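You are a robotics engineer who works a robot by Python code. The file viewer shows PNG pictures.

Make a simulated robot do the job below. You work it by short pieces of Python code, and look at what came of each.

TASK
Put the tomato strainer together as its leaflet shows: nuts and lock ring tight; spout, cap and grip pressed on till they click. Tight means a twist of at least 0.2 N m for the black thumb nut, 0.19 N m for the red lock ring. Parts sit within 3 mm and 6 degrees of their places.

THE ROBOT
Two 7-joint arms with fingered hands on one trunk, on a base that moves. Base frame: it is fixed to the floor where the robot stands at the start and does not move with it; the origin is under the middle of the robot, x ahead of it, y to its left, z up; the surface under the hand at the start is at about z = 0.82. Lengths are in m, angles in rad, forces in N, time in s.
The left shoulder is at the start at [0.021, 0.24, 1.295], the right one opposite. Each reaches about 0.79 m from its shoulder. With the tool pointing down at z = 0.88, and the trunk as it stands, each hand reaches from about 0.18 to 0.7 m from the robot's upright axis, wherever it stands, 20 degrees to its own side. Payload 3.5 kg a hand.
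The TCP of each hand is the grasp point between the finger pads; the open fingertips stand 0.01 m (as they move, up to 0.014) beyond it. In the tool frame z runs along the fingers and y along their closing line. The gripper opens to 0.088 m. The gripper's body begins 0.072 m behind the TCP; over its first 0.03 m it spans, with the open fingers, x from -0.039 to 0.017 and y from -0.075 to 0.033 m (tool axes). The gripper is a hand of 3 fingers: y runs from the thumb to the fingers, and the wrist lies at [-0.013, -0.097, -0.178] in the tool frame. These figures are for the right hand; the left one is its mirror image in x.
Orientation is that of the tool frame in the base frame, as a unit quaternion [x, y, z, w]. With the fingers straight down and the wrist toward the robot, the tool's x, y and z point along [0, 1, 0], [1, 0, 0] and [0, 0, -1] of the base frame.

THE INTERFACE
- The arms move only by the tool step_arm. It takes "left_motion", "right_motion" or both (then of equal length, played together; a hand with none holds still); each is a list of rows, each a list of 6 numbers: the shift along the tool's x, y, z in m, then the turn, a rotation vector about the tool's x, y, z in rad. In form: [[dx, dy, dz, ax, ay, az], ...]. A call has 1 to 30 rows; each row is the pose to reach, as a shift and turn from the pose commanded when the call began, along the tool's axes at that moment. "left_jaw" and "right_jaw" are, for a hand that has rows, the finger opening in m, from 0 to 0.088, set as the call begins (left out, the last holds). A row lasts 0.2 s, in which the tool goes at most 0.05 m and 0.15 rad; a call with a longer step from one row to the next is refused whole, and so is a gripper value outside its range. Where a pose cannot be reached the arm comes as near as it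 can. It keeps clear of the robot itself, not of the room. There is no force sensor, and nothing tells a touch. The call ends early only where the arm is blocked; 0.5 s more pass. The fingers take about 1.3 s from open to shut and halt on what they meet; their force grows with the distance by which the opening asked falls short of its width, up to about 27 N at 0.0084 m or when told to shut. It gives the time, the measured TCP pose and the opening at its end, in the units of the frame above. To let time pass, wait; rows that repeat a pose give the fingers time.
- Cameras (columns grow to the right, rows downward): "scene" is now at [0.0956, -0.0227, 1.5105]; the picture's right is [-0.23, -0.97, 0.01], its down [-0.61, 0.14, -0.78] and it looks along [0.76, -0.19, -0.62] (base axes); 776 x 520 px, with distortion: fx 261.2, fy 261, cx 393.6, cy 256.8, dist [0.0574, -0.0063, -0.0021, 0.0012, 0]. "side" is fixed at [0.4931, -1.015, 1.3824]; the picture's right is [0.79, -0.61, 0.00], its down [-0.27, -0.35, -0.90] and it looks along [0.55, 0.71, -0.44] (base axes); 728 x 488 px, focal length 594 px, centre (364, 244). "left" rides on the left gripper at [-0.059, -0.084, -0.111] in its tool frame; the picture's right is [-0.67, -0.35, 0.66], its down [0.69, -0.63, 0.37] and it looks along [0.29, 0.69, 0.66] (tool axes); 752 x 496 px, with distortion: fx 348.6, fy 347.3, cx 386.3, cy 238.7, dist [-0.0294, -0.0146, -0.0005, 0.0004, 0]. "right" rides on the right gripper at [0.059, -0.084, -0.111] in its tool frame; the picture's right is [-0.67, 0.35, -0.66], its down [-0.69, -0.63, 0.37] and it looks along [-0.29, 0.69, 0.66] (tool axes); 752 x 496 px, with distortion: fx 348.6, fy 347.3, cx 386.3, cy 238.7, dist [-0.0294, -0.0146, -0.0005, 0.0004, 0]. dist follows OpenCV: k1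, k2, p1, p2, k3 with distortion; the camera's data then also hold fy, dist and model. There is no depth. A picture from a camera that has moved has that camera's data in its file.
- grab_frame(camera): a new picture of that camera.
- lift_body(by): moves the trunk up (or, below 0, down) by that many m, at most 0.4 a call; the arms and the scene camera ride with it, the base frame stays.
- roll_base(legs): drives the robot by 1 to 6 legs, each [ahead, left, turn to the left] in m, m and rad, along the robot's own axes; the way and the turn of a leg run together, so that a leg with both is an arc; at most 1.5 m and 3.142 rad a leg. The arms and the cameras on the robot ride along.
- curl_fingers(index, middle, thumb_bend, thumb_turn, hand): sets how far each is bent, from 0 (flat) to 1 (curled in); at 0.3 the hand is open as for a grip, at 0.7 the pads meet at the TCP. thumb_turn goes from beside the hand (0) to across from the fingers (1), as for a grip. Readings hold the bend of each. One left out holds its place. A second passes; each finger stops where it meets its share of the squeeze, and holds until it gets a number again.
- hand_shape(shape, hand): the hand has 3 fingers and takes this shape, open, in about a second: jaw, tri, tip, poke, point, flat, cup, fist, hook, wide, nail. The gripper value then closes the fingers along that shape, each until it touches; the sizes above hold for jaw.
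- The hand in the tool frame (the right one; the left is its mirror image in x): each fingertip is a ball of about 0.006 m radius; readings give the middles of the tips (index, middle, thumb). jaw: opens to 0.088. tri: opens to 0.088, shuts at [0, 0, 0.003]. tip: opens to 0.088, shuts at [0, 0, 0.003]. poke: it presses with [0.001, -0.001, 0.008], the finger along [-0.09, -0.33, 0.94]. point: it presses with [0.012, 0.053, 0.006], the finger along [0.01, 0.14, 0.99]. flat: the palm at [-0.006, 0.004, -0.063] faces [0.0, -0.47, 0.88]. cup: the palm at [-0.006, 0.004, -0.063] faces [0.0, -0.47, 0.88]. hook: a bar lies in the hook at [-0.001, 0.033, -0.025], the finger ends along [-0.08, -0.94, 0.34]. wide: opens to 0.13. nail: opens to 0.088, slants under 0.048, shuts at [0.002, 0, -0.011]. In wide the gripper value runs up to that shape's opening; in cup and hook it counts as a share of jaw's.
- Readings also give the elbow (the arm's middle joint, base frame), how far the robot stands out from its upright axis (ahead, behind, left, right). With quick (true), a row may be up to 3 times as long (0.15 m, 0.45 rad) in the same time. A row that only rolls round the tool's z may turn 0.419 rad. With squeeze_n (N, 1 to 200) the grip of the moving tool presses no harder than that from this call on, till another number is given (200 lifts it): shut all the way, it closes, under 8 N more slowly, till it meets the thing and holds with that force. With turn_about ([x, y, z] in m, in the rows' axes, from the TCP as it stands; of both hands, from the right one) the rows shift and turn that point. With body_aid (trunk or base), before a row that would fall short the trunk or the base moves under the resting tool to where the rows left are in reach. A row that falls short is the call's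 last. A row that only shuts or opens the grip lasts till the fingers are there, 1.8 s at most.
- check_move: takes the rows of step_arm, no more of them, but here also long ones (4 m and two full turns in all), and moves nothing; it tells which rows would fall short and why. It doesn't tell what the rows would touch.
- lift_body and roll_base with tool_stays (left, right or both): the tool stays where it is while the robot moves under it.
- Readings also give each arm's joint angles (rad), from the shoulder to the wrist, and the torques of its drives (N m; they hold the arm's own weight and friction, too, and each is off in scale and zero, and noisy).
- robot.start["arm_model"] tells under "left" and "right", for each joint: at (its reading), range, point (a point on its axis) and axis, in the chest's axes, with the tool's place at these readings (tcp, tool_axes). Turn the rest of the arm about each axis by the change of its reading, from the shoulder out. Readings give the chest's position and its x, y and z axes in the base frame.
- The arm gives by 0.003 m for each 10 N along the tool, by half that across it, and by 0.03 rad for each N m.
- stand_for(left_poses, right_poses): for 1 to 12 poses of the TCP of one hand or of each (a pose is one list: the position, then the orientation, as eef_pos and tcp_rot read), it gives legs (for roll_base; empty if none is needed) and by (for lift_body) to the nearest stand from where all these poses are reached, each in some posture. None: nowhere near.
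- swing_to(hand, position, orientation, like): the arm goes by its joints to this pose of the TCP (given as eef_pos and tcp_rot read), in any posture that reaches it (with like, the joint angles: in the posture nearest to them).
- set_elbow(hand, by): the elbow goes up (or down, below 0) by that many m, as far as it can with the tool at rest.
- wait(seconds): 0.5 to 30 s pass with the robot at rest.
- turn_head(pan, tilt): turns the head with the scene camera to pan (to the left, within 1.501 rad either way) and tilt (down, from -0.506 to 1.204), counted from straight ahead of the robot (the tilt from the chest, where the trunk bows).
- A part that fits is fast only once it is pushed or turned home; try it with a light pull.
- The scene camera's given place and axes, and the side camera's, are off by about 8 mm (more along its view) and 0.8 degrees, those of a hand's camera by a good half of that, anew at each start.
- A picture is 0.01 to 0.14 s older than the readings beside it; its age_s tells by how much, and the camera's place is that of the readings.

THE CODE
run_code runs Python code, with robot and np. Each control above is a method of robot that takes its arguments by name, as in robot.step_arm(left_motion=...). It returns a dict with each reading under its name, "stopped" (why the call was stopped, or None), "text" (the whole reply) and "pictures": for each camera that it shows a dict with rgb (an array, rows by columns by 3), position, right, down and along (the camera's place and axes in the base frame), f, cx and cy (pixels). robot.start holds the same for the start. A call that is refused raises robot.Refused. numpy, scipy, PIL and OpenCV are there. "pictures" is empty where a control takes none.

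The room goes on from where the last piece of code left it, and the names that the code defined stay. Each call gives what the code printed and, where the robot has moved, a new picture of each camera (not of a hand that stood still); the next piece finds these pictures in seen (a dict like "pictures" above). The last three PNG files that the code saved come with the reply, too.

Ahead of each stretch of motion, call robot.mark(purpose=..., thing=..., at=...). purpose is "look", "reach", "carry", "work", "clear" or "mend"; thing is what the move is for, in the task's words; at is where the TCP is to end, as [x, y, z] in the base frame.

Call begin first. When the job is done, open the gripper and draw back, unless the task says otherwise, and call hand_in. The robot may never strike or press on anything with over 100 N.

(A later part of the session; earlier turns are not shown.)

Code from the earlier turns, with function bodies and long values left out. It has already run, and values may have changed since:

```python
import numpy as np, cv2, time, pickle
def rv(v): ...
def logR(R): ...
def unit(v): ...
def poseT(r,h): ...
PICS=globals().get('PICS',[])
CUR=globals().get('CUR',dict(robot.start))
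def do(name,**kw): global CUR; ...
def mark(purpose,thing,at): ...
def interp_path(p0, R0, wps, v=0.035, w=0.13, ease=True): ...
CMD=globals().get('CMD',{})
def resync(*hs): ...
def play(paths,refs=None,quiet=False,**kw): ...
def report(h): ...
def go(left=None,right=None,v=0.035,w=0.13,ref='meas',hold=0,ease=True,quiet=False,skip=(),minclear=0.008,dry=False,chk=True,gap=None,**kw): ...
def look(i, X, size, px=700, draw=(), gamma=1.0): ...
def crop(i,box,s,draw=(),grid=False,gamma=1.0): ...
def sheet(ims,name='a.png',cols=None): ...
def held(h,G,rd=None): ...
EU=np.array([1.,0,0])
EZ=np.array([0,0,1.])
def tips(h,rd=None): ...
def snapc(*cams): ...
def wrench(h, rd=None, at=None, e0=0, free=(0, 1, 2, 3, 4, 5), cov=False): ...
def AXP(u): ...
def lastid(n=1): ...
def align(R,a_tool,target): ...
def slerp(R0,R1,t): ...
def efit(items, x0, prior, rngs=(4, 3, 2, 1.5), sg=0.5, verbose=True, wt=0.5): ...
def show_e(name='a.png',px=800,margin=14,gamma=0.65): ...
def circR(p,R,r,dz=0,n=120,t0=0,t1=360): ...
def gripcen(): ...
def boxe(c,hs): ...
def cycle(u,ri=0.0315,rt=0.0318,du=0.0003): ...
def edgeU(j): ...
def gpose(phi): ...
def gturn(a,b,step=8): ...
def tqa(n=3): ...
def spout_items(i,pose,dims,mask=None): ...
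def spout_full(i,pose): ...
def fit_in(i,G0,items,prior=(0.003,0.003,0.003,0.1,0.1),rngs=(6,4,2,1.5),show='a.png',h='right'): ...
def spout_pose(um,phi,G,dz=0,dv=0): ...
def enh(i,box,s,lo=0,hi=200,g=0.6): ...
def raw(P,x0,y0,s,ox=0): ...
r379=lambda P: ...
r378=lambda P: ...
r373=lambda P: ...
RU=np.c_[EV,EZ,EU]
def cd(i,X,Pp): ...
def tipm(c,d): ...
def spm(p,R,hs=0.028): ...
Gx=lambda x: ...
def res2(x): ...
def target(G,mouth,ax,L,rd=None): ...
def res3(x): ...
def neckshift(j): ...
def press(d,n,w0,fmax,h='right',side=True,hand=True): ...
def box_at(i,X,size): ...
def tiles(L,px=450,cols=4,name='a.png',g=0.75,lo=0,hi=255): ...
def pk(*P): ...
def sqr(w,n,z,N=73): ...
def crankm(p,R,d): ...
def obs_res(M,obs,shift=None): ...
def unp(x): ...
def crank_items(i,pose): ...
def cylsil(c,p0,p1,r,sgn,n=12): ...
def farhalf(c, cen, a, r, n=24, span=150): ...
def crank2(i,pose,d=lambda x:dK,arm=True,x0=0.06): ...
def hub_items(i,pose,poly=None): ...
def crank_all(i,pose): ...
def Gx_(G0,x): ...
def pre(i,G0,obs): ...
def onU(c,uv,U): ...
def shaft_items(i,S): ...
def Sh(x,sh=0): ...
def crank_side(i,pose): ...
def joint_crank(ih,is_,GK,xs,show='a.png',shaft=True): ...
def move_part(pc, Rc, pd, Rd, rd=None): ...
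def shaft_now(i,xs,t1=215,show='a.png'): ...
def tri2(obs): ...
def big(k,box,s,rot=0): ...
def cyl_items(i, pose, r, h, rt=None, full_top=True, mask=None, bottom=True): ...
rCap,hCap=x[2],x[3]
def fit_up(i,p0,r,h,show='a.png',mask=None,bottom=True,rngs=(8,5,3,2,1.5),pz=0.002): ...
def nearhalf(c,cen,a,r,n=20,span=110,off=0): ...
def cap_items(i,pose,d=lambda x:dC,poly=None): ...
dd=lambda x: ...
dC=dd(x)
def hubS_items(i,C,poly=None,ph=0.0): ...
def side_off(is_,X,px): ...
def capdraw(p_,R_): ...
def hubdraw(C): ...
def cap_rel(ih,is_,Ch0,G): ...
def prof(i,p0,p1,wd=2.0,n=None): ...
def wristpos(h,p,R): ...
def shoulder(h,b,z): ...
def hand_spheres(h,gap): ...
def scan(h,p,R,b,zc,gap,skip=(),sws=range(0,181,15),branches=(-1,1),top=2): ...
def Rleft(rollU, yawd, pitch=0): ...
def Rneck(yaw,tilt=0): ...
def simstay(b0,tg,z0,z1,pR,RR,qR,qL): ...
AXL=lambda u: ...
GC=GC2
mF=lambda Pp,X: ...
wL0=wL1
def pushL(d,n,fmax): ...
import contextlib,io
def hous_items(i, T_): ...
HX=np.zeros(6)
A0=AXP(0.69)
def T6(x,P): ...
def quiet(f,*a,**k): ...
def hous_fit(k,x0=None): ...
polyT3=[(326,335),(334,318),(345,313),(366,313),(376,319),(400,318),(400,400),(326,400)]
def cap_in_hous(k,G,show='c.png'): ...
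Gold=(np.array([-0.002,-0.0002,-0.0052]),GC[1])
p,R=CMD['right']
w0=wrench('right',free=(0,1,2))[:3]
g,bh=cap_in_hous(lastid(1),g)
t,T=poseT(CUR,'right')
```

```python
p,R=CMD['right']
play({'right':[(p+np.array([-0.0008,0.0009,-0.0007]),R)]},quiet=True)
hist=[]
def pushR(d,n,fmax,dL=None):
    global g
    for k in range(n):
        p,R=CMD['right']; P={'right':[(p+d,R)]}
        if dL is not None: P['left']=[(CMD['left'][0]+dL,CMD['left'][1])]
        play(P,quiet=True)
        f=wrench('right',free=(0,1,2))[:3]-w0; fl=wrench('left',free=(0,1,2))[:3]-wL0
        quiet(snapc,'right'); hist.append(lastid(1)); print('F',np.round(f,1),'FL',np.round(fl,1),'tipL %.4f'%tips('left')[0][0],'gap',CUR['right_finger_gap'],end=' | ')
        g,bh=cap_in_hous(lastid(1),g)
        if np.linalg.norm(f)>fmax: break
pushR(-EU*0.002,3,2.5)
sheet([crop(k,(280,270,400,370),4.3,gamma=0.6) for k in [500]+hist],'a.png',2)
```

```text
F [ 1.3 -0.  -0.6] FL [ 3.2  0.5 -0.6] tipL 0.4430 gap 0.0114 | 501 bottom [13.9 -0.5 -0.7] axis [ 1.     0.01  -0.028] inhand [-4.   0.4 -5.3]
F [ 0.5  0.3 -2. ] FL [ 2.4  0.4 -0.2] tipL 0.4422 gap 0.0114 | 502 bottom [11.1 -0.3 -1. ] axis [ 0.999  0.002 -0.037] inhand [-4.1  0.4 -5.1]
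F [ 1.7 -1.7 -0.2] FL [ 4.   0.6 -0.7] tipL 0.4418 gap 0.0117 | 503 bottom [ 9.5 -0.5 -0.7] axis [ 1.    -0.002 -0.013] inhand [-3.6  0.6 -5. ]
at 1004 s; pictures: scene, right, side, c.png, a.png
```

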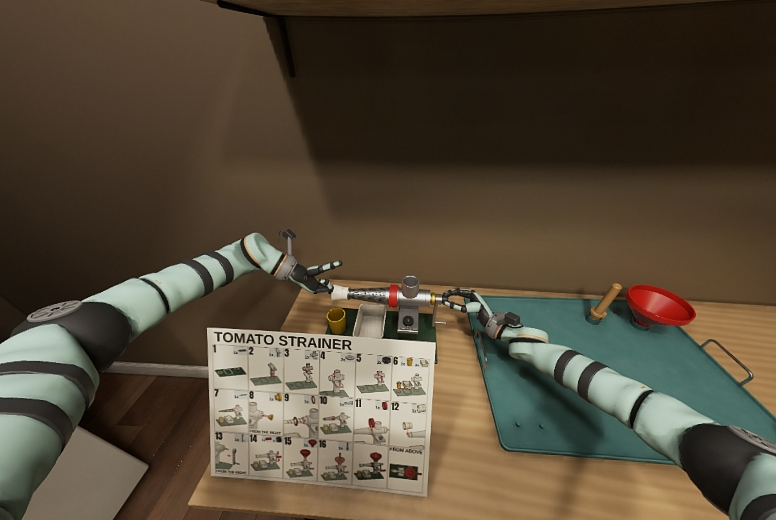

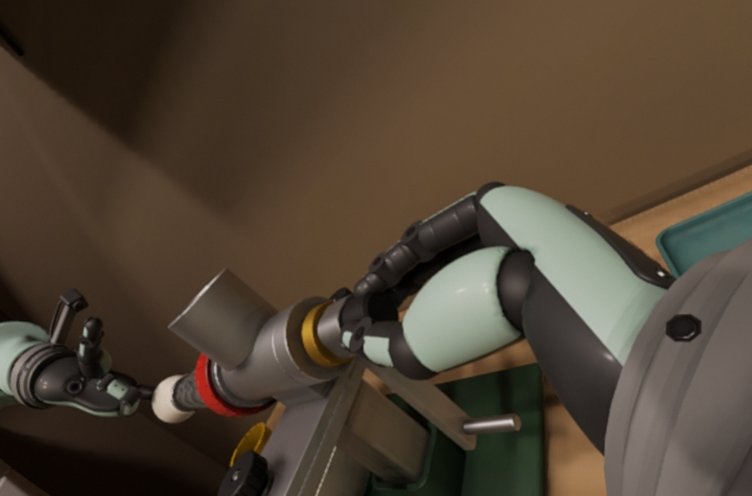

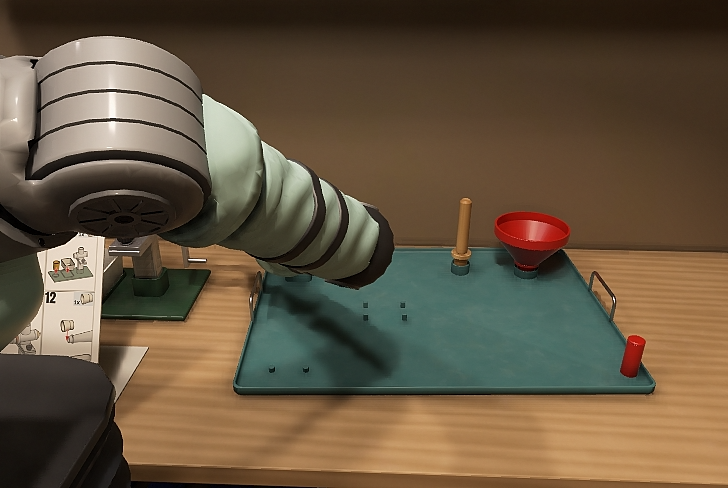

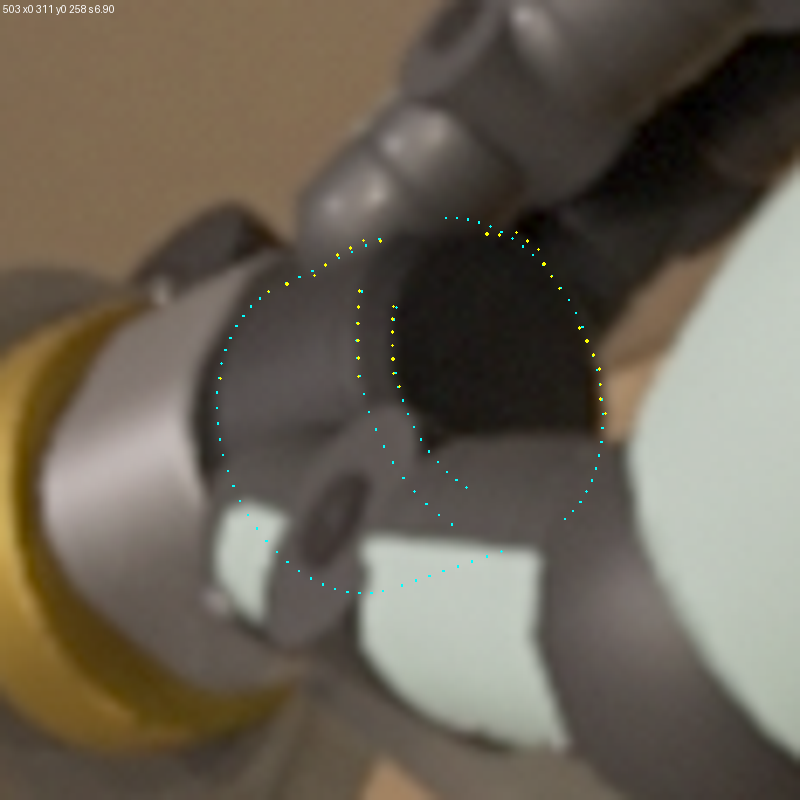

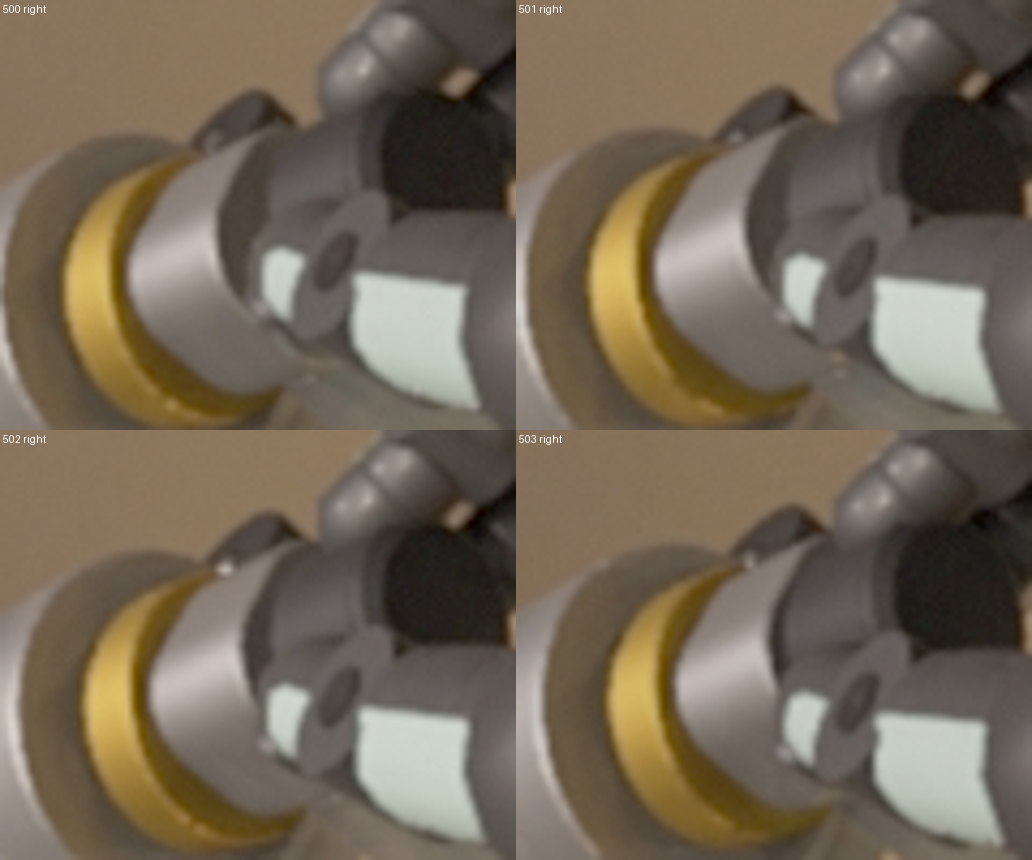

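```python
hist=[]
pushR(-EU*0.002,8,7.5,dL=EU*0.0006)
sheet([crop(k,(280,270,400,370),3.3,gamma=0.6) for k in hist],'a.png',4)
```

```text
F [-0.3 -1.5 -0.3] FL [ 6.1  0.5 -1.5] tipL 0.4421 gap 0.0118 | 504 bottom [9.3 0.1 0.6] axis [ 0.998 -0.012 -0.056] inhand [-3.2  0.9 -5.4]
F [-3.1  0.2 -0.4] FL [ 8.1  0.7 -2.1] tipL 0.4408 gap 0.0125 | 505 bottom [9.1 0.5 1. ] axis [ 0.998 -0.019 -0.056] inhand [-2.9  1.1 -6. ]
F [-4.5 -0.3 -0.9] FL [ 7.7  0.2 -1.3] tipL 0.4406 gap 0.0127 | 506 bottom [9.4 0.7 1.1] axis [ 0.998 -0.031 -0.053] inhand [-2.7  1.2 -6.4]
F [-6.2 -0.3 -1.3] FL [ 9.9  0.6 -1.4] tipL 0.4411 gap 0.0125 | 507 bottom [ 8.9 -0.3  1.3] axis [ 0.996  0.01  -0.085] inhand [-3.1  1.2 -6.6]
F [-8.7  1.2 -2.7] FL [10.3  0.3 -1.4] tipL 0.4402 gap 0.0129 | 508 bottom [ 7.7 -0.2  1.1] axis [ 0.998  0.012 -0.069] inhand [-2.6  1.5 -7.1]
at 1006 s; pictures: scene, right, left, side, c.png, a.png
```

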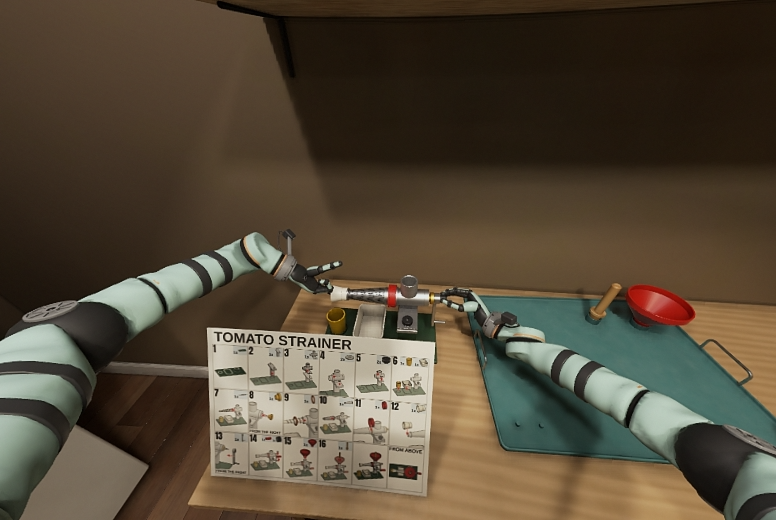

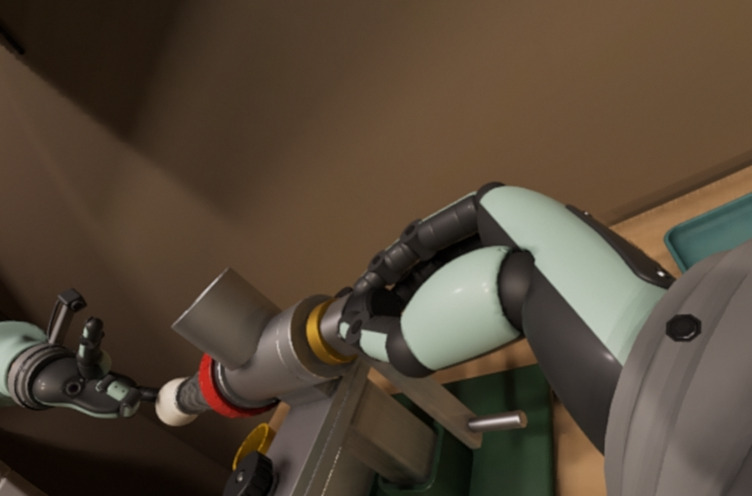

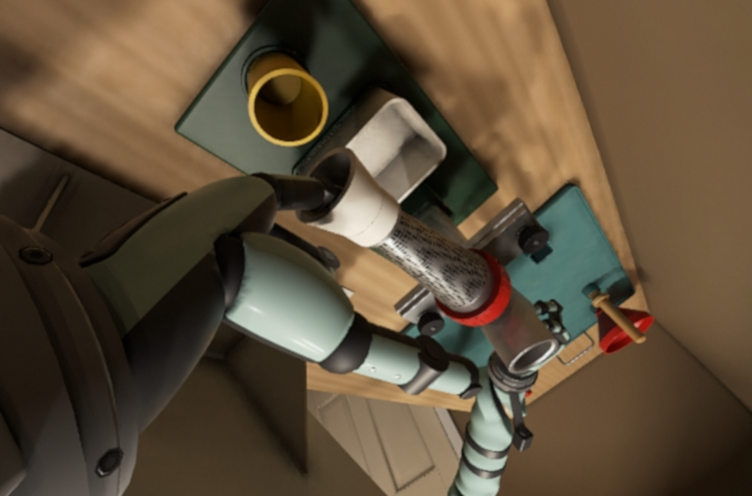

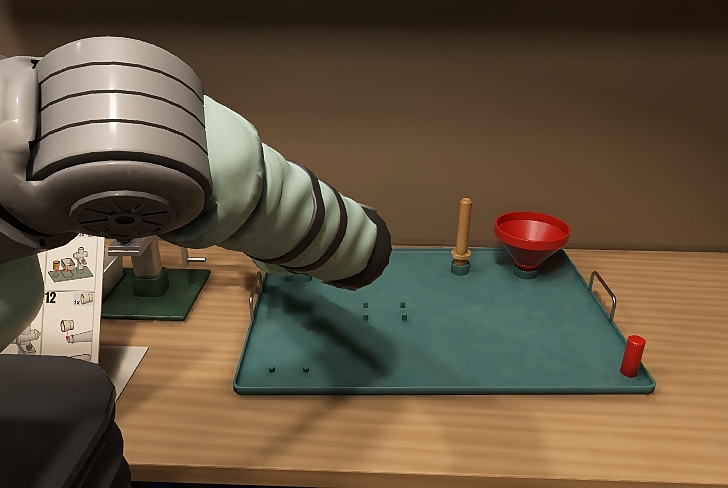

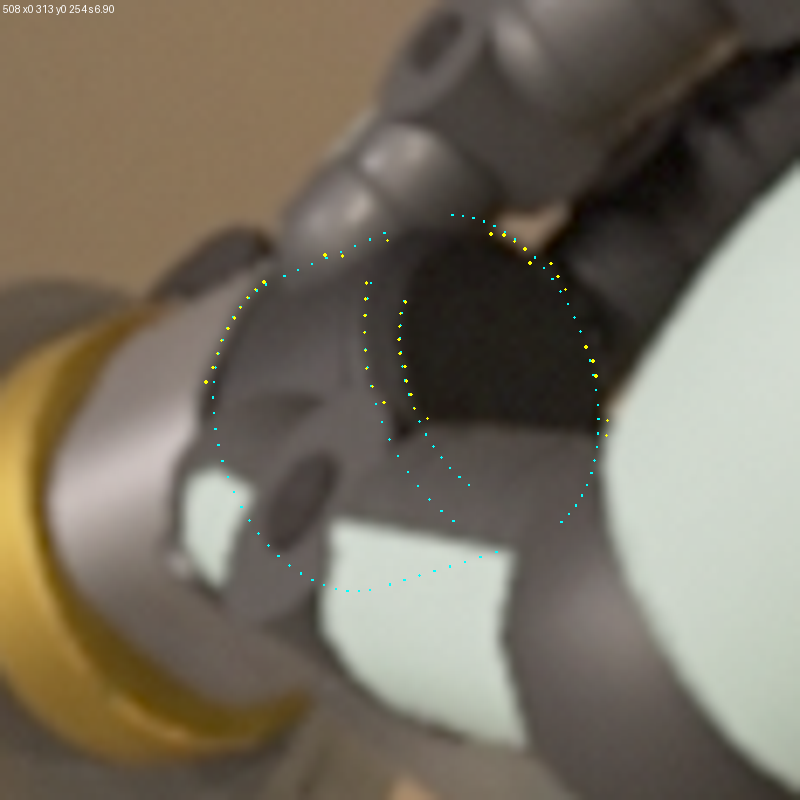

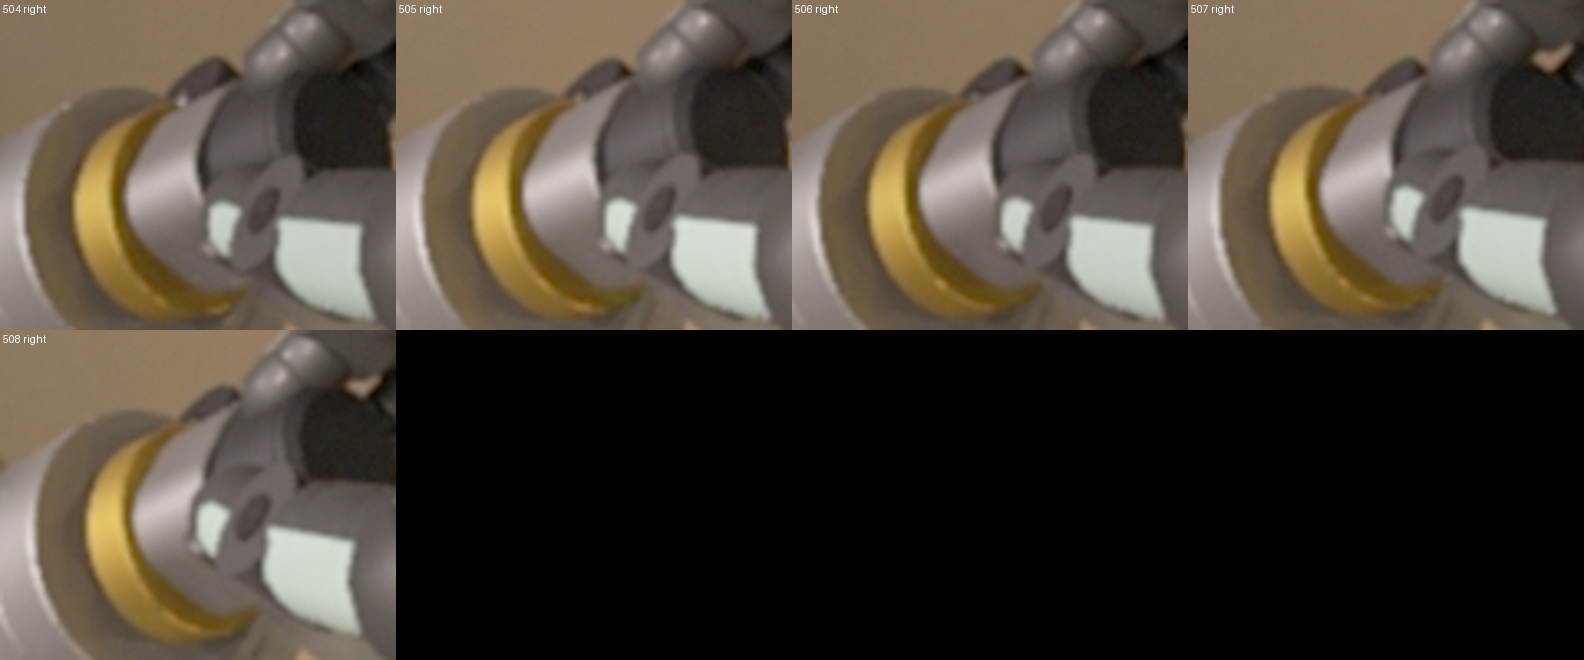

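```python
p,R=CMD['right']; pl,Rl=CMD['left']
play({'right':[(p+EU*0.004,R),(p+EU*0.0075+EZ*0.001,R)],'left':[(pl-EU*0.001,Rl),(pl-EU*0.002,Rl)]},quiet=True)
print(wrench('right',free=(0,1,2))[:3]-w0,wrench('left',free=(0,1,2))[:3]-wL0)
quiet(snapc,'right'); g,bh=cap_in_hous(lastid(1),g); k0=lastid(1)
mark('mend','cap',AXP(0.735))
p,R=CMD['right']
path=[(p,R)]*3+interp_path(p,R,[(p+EU*0.030,R)],0.012,0.1)
play({'right':path},right_jaw=0.04)
print(wrench('left',free=(0,1,2))[:3]-wL0)
snapc('right','scene'); ih,isc=lastid(2)
sheet([crop(k0,(270,270,400,380),6,gamma=0.6),crop(ih,(250,280,380,390),6,gamma=0.6)],'a.png',2)
```

```text
[0.9429 0.2753 1.1728] [ 2.5595 -0.0138  1.1225]
509 bottom [ 8.5 -0.4  2.1] axis [ 0.998  0.003 -0.069] inhand [-3.3  0.9 -7.2]
right t 1010.3 [0.7372 0.4455 0.993 ] dp [ 0.1 -0.5  2. ] dr [-2. -5.  6.] gap 0.0387 elb [1.012 0.093 1.11 ] q [ 0.8   0.68 -1.1   1.07  0.27  0.63  2.06] chz 1.268
[ 4.1673  0.1628 -0.5709]
pics [('right', 510), ('scene', 511)]
at 1010 s; pictures: scene, right, left, side, c.png, a.png
```

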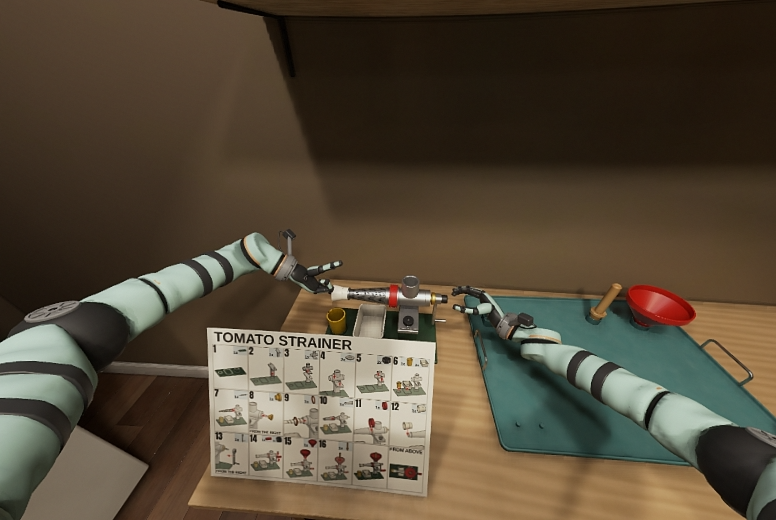

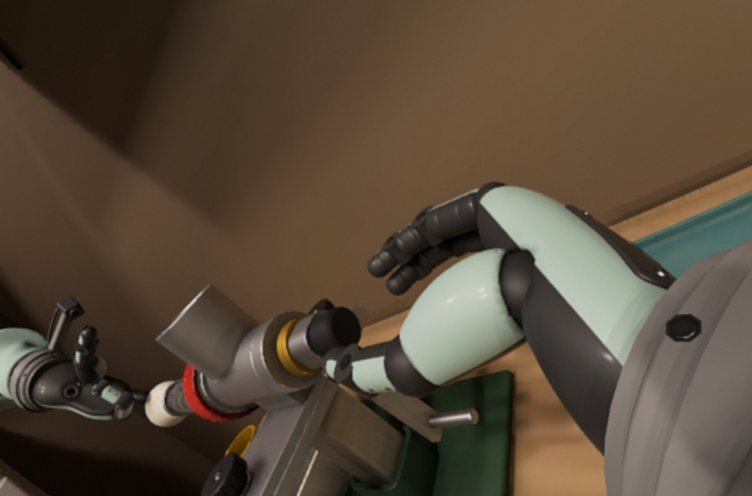

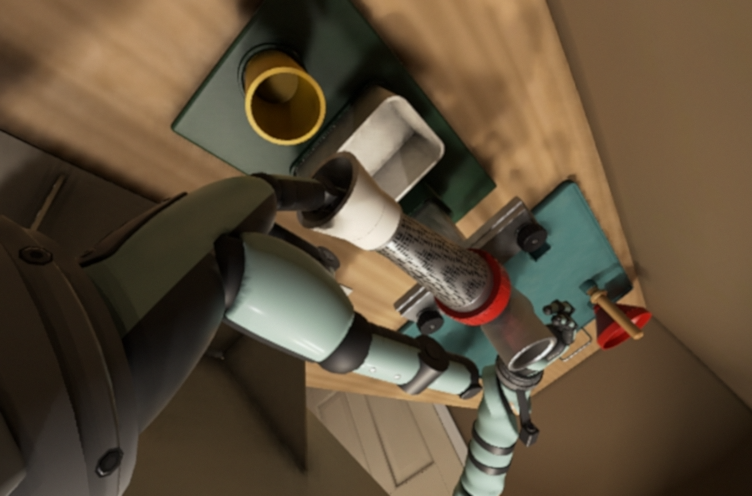

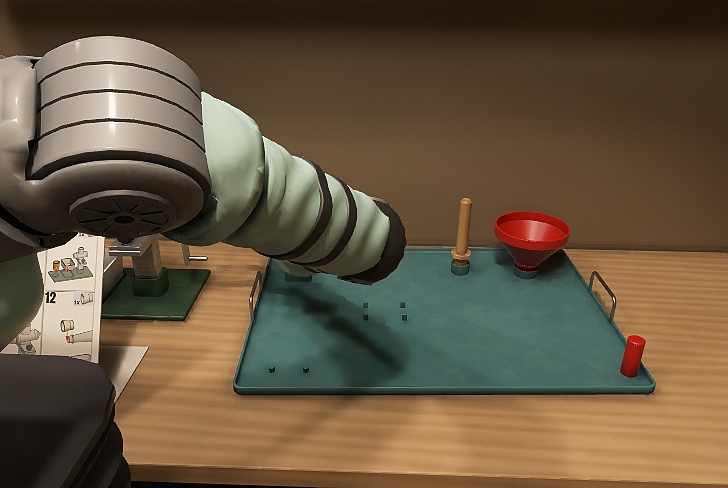

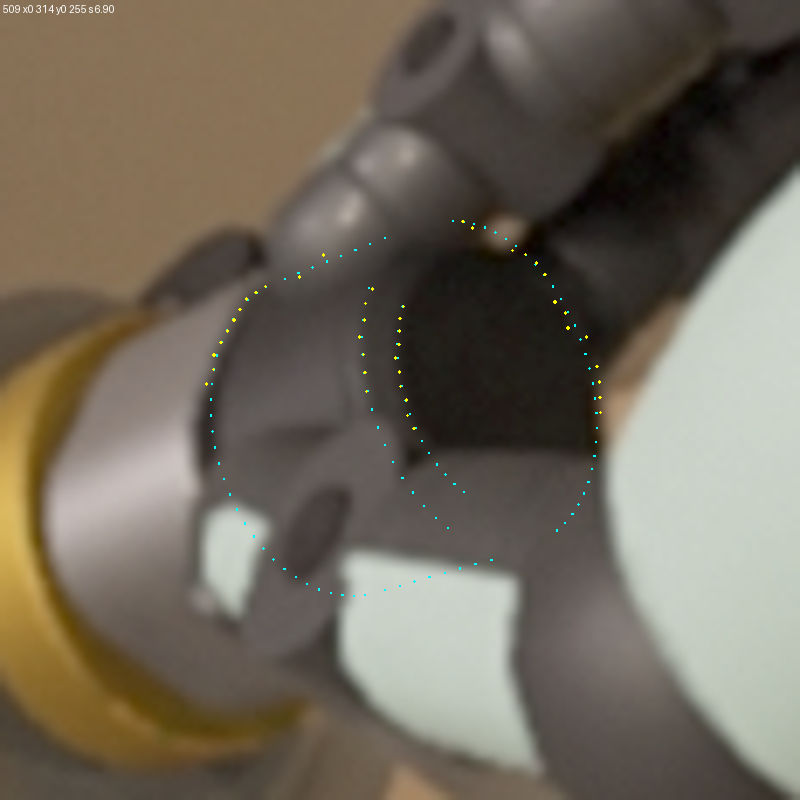

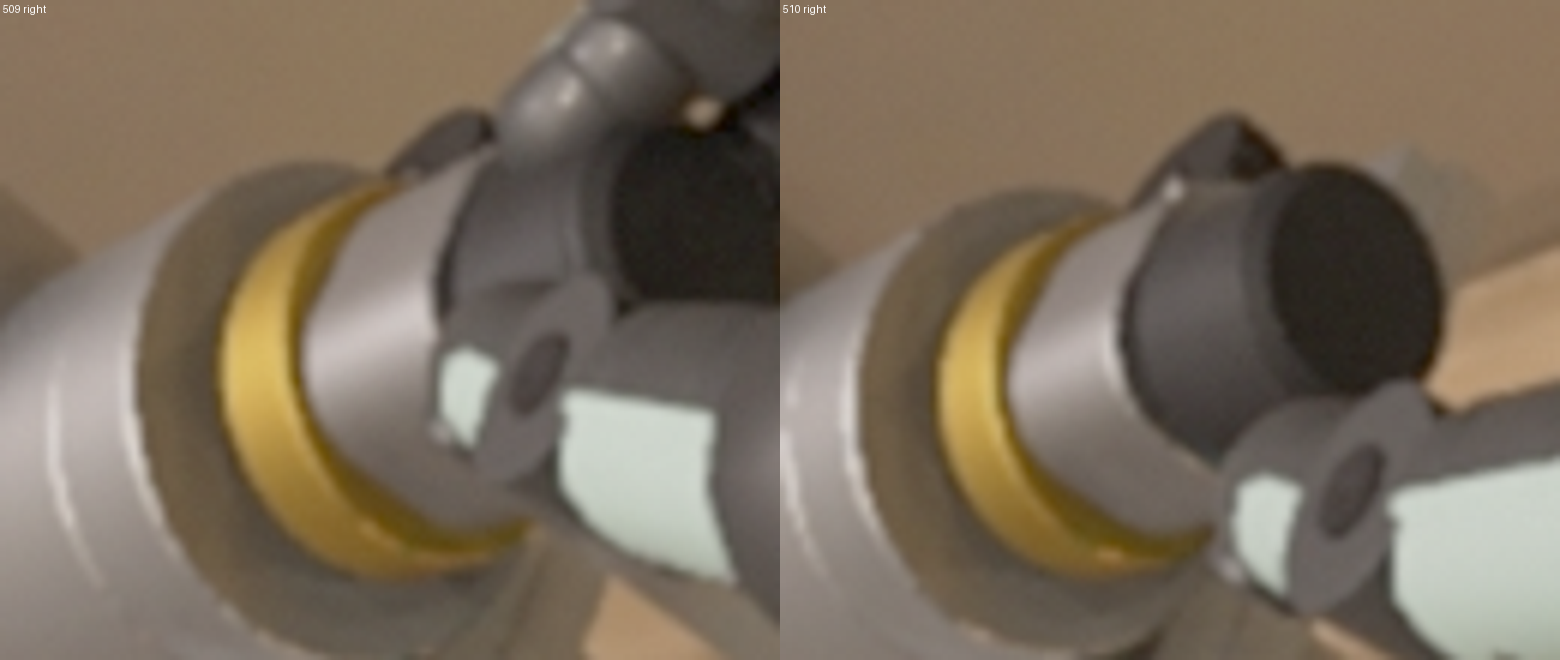

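```python
def cap_free(k,p0,poly=None,show='c.png'):
    pose=lambda x:(p0+x[:3],rv(np.array([0,x[3],x[4]]))@RU)
    x=efit(cap_items(k,pose,poly=poly),np.zeros(5),[0.002]*3+[0.04]*2,rngs=(4,3,2,1.5),verbose=False); show_e(show,700,30)
    p_,R_=pose(x); xh=hous_fit(k); b=p_-R_[:,2]*hCap; bh=rv(xh[3:6]).T@(b-A0-xh[:3])+A0
    print(k,'top',np.round(p_,4),'axis',np.round(R_[:,2],3),'bottom in housing',np.round((bh-A0)*1e3,1)); return p_,R_
polyO=[(320,362),(325,352),(336,345),(356,342),(400,340),(400,400),(320,400)]
pc,Rc=cap_free(ih,np.array([0.7145,0.4445,0.990]),polyO)
do('hand_shape',shape='poke',hand='right'); resync('right') if False else None
print(CUR['right_shape'],CUR['right_bend'],CUR['right_fingertips']); report('right')
snapc('right'); sheet([crop(lastid(1),(250,230,450,400),4.5,gamma=0.6)],'a.png',1)
```

```text
510 top [0.7187 0.4436 0.991 ] axis [ 1.    -0.001 -0.005] bottom in housing [11.2 -2.9  2. ]
poke [0.69, 0.89, 1.0, 0.93] [[0.0016, 0.0041, 0.0045], [-0.0075, -0.0031, -0.0346], [0.0099, 0.002, -0.0321]]
right t 1011.9 [0.7369 0.4453 0.993 ] dp [-0.2 -0.7  2. ] dr [-2. -5.  6.] gap 0.0 elb [1.012 0.093 1.11 ] q [ 0.8   0.68 -1.1   1.07  0.27  0.63  2.06] chz 1.268
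pics [('right', 512)]
at 1012 s; pictures: scene, right, side, c.png, a.png
```

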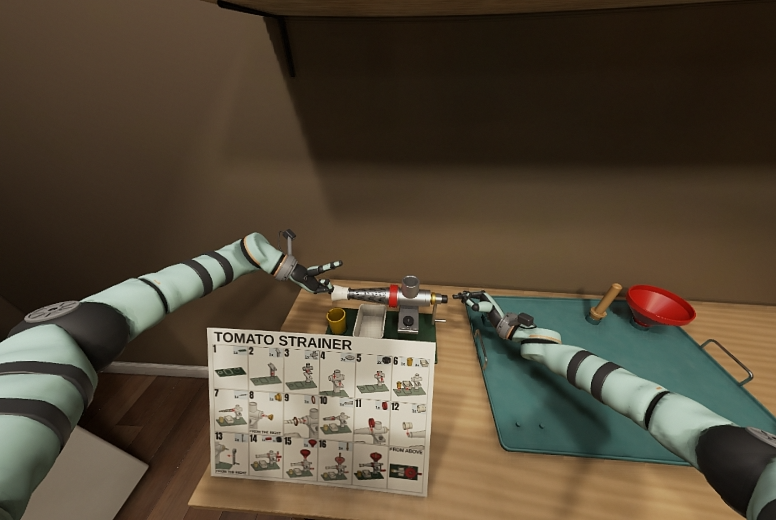

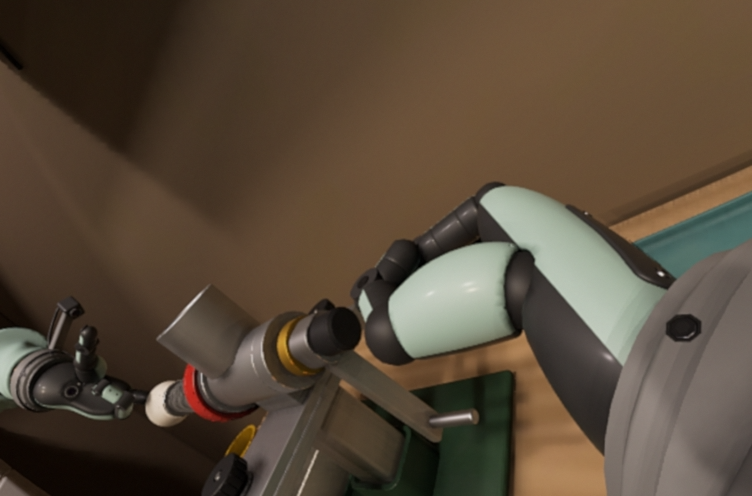

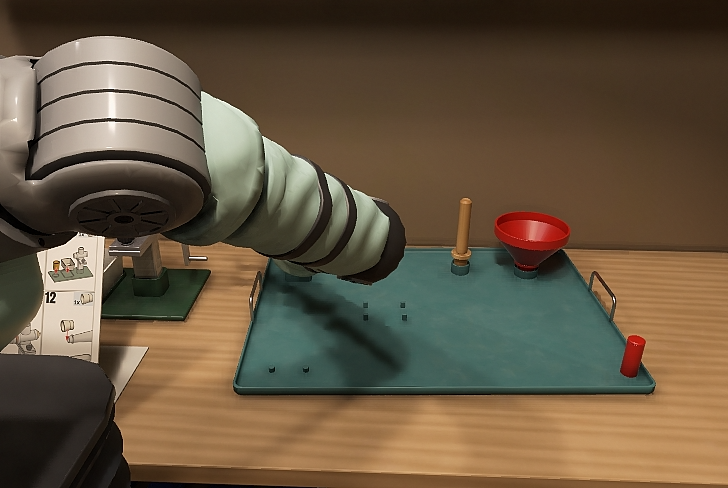

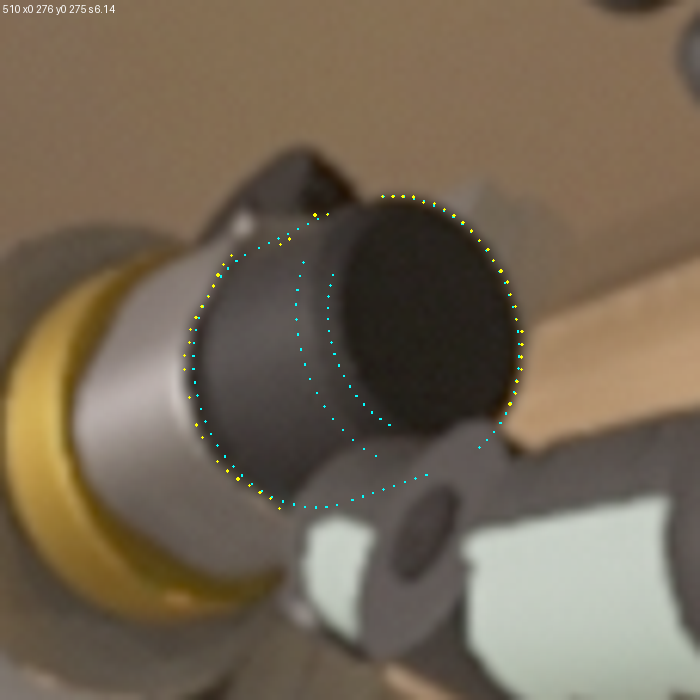

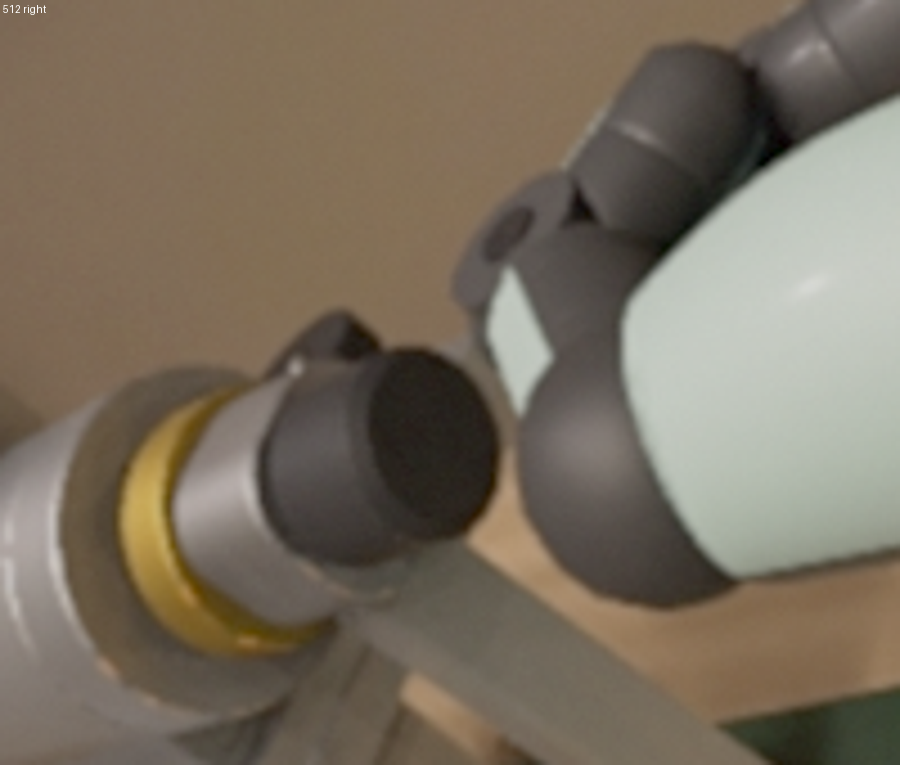

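```python
ih=lastid(1); xh=hous_fit(ih)
c=PICS[ih]
pose=lambda x:(T6(xh,A0+np.array([0.0231+x[0],-0.0006+x[1],-0.0001+x[2]])),RU)
def captop_items(k,pose):
    c=PICS[k]
    return [(k,lambda x: farhalf(c,pose(x)[0]-EU*dC['zt'],EU,dC['rt'],30,160),None),(k,lambda x: nearhalf(c,pose(x)[0],EU,dC['ri'],16,100),None)]
x=efit(captop_items(ih,pose),np.zeros(3),[0.003,0.0006,0.0006],rngs=(4,3,2,1.5)); show_e('c.png',600,30); ctop=pose(x)[0]; print(ctop)
tipR=np.array(CUR['right_fingertips'][0]); fdR=unit(np.array([-0.09,-0.33,0.94]))
t,T=poseT(PICS[ih]['rd'],'right'); p,R=CMD['right']
Tn=slerp(T,align(T,fdR,-EU),0.75) if True else T
tn=ctop+EU*(0.006+0.003)-Tn@tipR
p1=p+(tn-t); R1=Tn@T.T@R; print(p1-p,np.degrees(logR(R1@R.T)))
mark('work','cap',tn-EU*0.008)
go(right=[(p1,R1)],v=0.008,w=0.07,ref='cmd',gap=0.002,skip=('shaft','hub','karm'))
w0=wrench('right',free=(0,1,2))[:3]; print(w0,tips('right')[0]-ctop)
snapc('right','scene','left'); ih,isc,il=lastid(3)
sheet([crop(ih,(250,230,450,400),3.5,draw=[tips('right',PICS[ih]['rd'])[:1],circR(ctop,RU,0.0105)],gamma=0.6),look(isc,AXP(0.71),0.1,600,gamma=0.7)],'a.png',2)
```

```text
efit [-0.0005  0.0003 -0.    ] sd [0.61 0.45 0.33] n 46 med 0.22
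[0.7152 0.4463 0.989 ]
[-0.0093 -0.0052 -0.0054] [ -0.       3.5319 -11.3309]
right n 4 err 0.0000 margin j2 0.96 | q [ 0.59  0.56 -0.81  1.2   0.4   0.4   1.84] elb [0.992 0.057 1.057] | hTube/thumb 49 handleL/wrist 63 pin/finger 72 hNeck/thumb 79
right t 1013.2 [0.7272 0.4377 0.9889] dp [-0.6 -3.1  3.3] dr [0. 1. 2.] gap 0.0 elb [0.998 0.054 1.057] q [ 0.58  0.57 -0.8   1.23  0.4   0.37  1.84] chz 1.268
[-0.9351  0.2829  0.114 ] [ 0.0104 -0.0079  0.0018]
pics [('right', 513), ('scene', 514), ('left', 515)]
at 1013 s; pictures: scene, right, side, c.png, a.png
```

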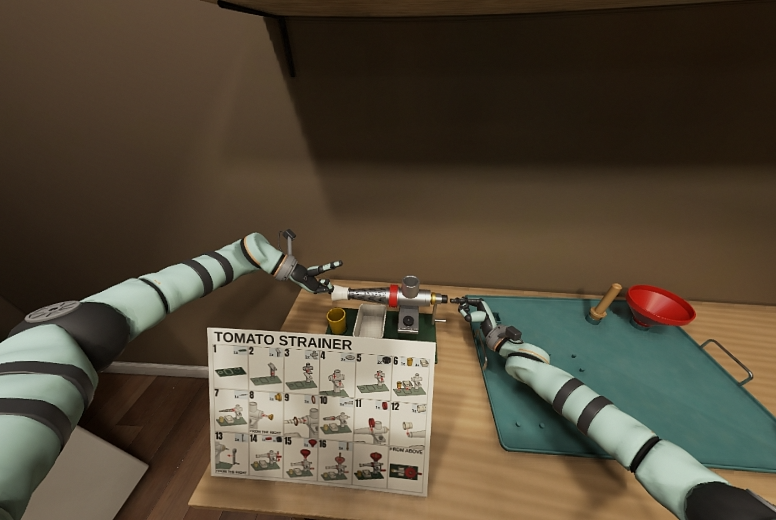

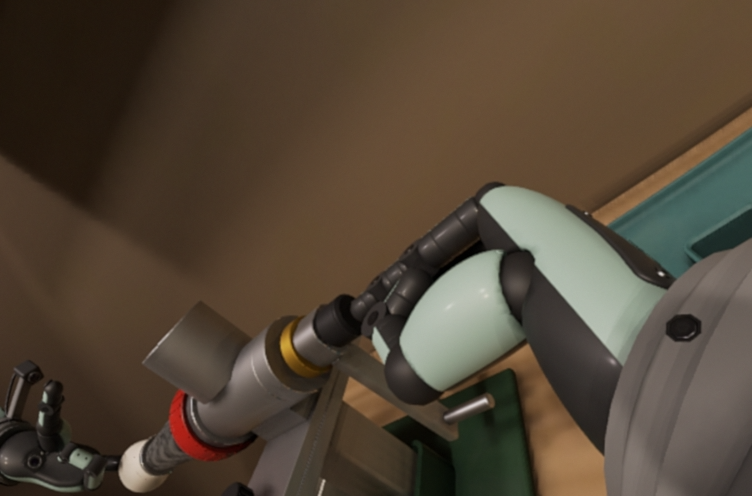

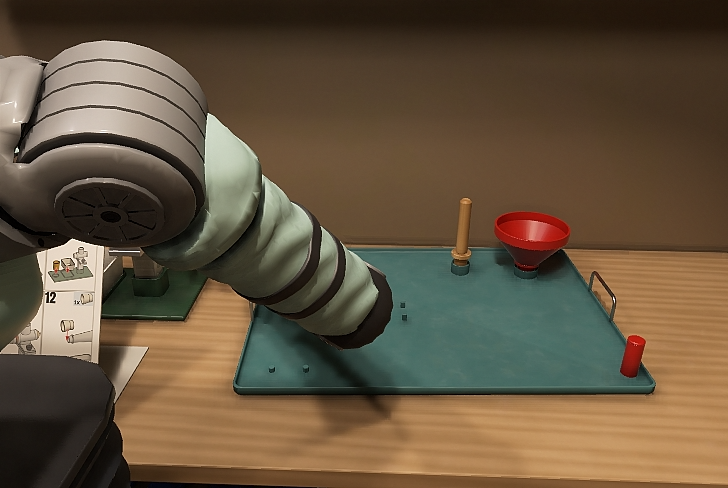

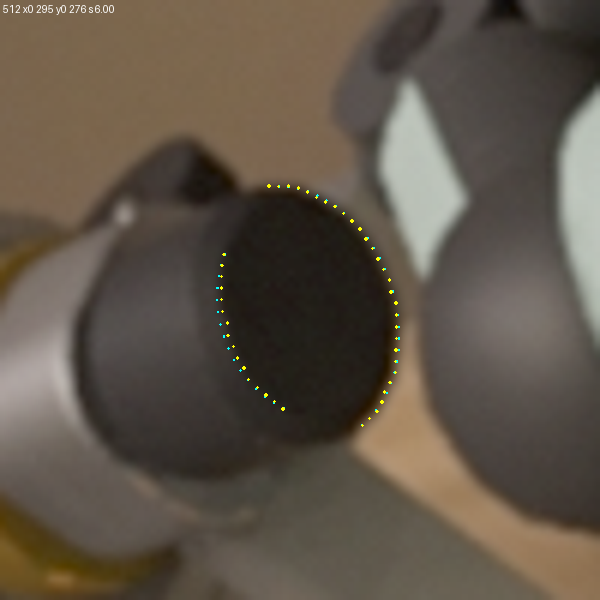

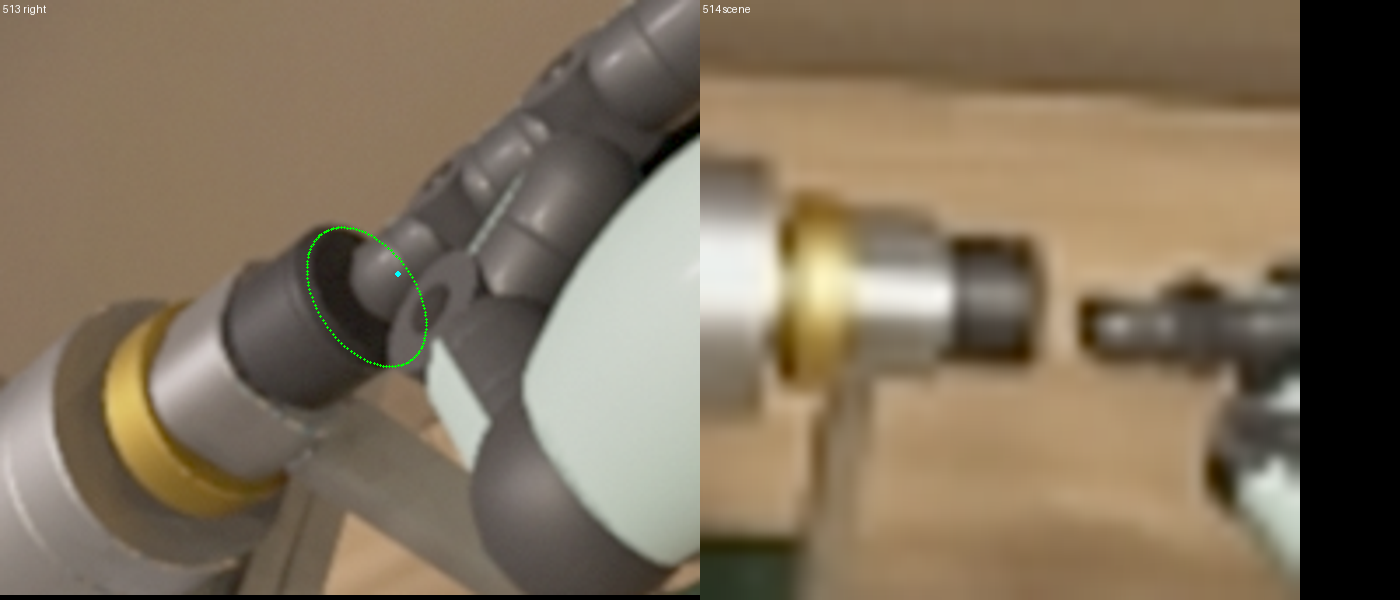

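```python
print(CUR['right_fingertips'],CUR['right_bend'])
p,R=CMD['right']
play({'right':[(p+np.array([-0.001,0.0035,-0.001]),R),(p+np.array([-0.003,0.006,-0.0016]),R)]})
w0=wrench('right',free=(0,1,2))[:3]; print(w0,tips('right')[0]-ctop)
def stack(k):
    # bushing face, hub face and cap along the shaft, from the right picture, in the housing's frame
    xh=hous_fit(k); c=PICS[k]
    P=lambda u: T6(xh,A0+np.array([u,-0.0004,-0.0004]))
    it=[(k,lambda x: farhalf(c,P(x[0]-0.0093),-EU,0.0159,30,120),None),(k,lambda x: nearhalf(c,P(x[1]+0.0146),EU,dC['ri'],14,80),None)]
    x=efit(it,stack.x,[0.003,0.003],rngs=(3,2,1.5),verbose=False); stack.x=x; return np.round(x*1e3,1),np.round(xh[0]*1e3,1)
stack.x=np.array([-0.009,0.008])
print(stack(510),stack(512),stack(513)); show_e('c.png',600,30)
hist=[]
def poke(d,n,fmax,dL):
    for k in range(n):
        p,R=CMD['right']; P={'right':[(p+d,R)],'left':[(CMD['left'][0]+dL,CMD['left'][1])]}
        play(P,quiet=True)
        f=wrench('right',free=(0,1,2))[:3]-w0; fl=wrench('left',free=(0,1,2))[:3]-wL0
        quiet(snapc,'right'); hist.append(lastid(1))
        print(lastid(1),'F',np.round(f,1),'FL',np.round(fl,1),'tipL',np.round(tips('left')[0],4),'tipR',np.round(tips('right')[0],4),stack(lastid(1)))
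        if np.linalg.norm(f)>fmax: break
poke(-EU*0.002,3,5,EU*0.0003)
sheet([crop(k,(270,270,400,380),4,gamma=0.6) for k in hist],'a.png',3)
```

```text
[[0.0018, 0.0002, 0.0019], [-0.0083, -0.0035, -0.0385], [0.0054, -0.0036, -0.0335]] [0.71, 0.93, 1.0, 1.0]
right t 1014.0 [0.7271 0.4455 0.9866] dp [ 2.3 -1.3  2.6] dr [1. 1. 3.] gap 0.0 elb [0.991 0.059 1.059] q [ 0.6   0.56 -0.81  1.19  0.4   0.39  1.85] chz 1.268
[-1.2224  0.5928  0.1127] [ 0.0103 -0.0001 -0.0005]
(array([-6.3,  8.3]), np.float64(2.9)) (array([-6.4,  8.4]), np.float64(2.6)) (array([-6.7,  8.6]), np.float64(2.2))
516 F [ 1.2 -0.2  0.1] FL [ 4.9  0.5 -0.9] tipL [0.4425 0.4462 0.9894] tipR [0.7228 0.4474 0.9883] (array([-6.8,  8.4]), np.float64(3.0))
517 F [ 1.1 -1.   0. ] FL [ 5.4 -0.  -1.3] tipL [0.4424 0.4453 0.9889] tipR [0.721  0.4465 0.9895] (array([-6.7,  8.5]), np.float64(2.7))
518 F [-2.5  0.9 -0.9] FL [ 6.6  0.5 -1.4] tipL [0.4422 0.4451 0.9889] tipR [0.719  0.4465 0.989 ] (array([-6.3,  8.6]), np.float64(2.6))
at 1017 s; pictures: scene, right, left, side, c.png, a.png
```

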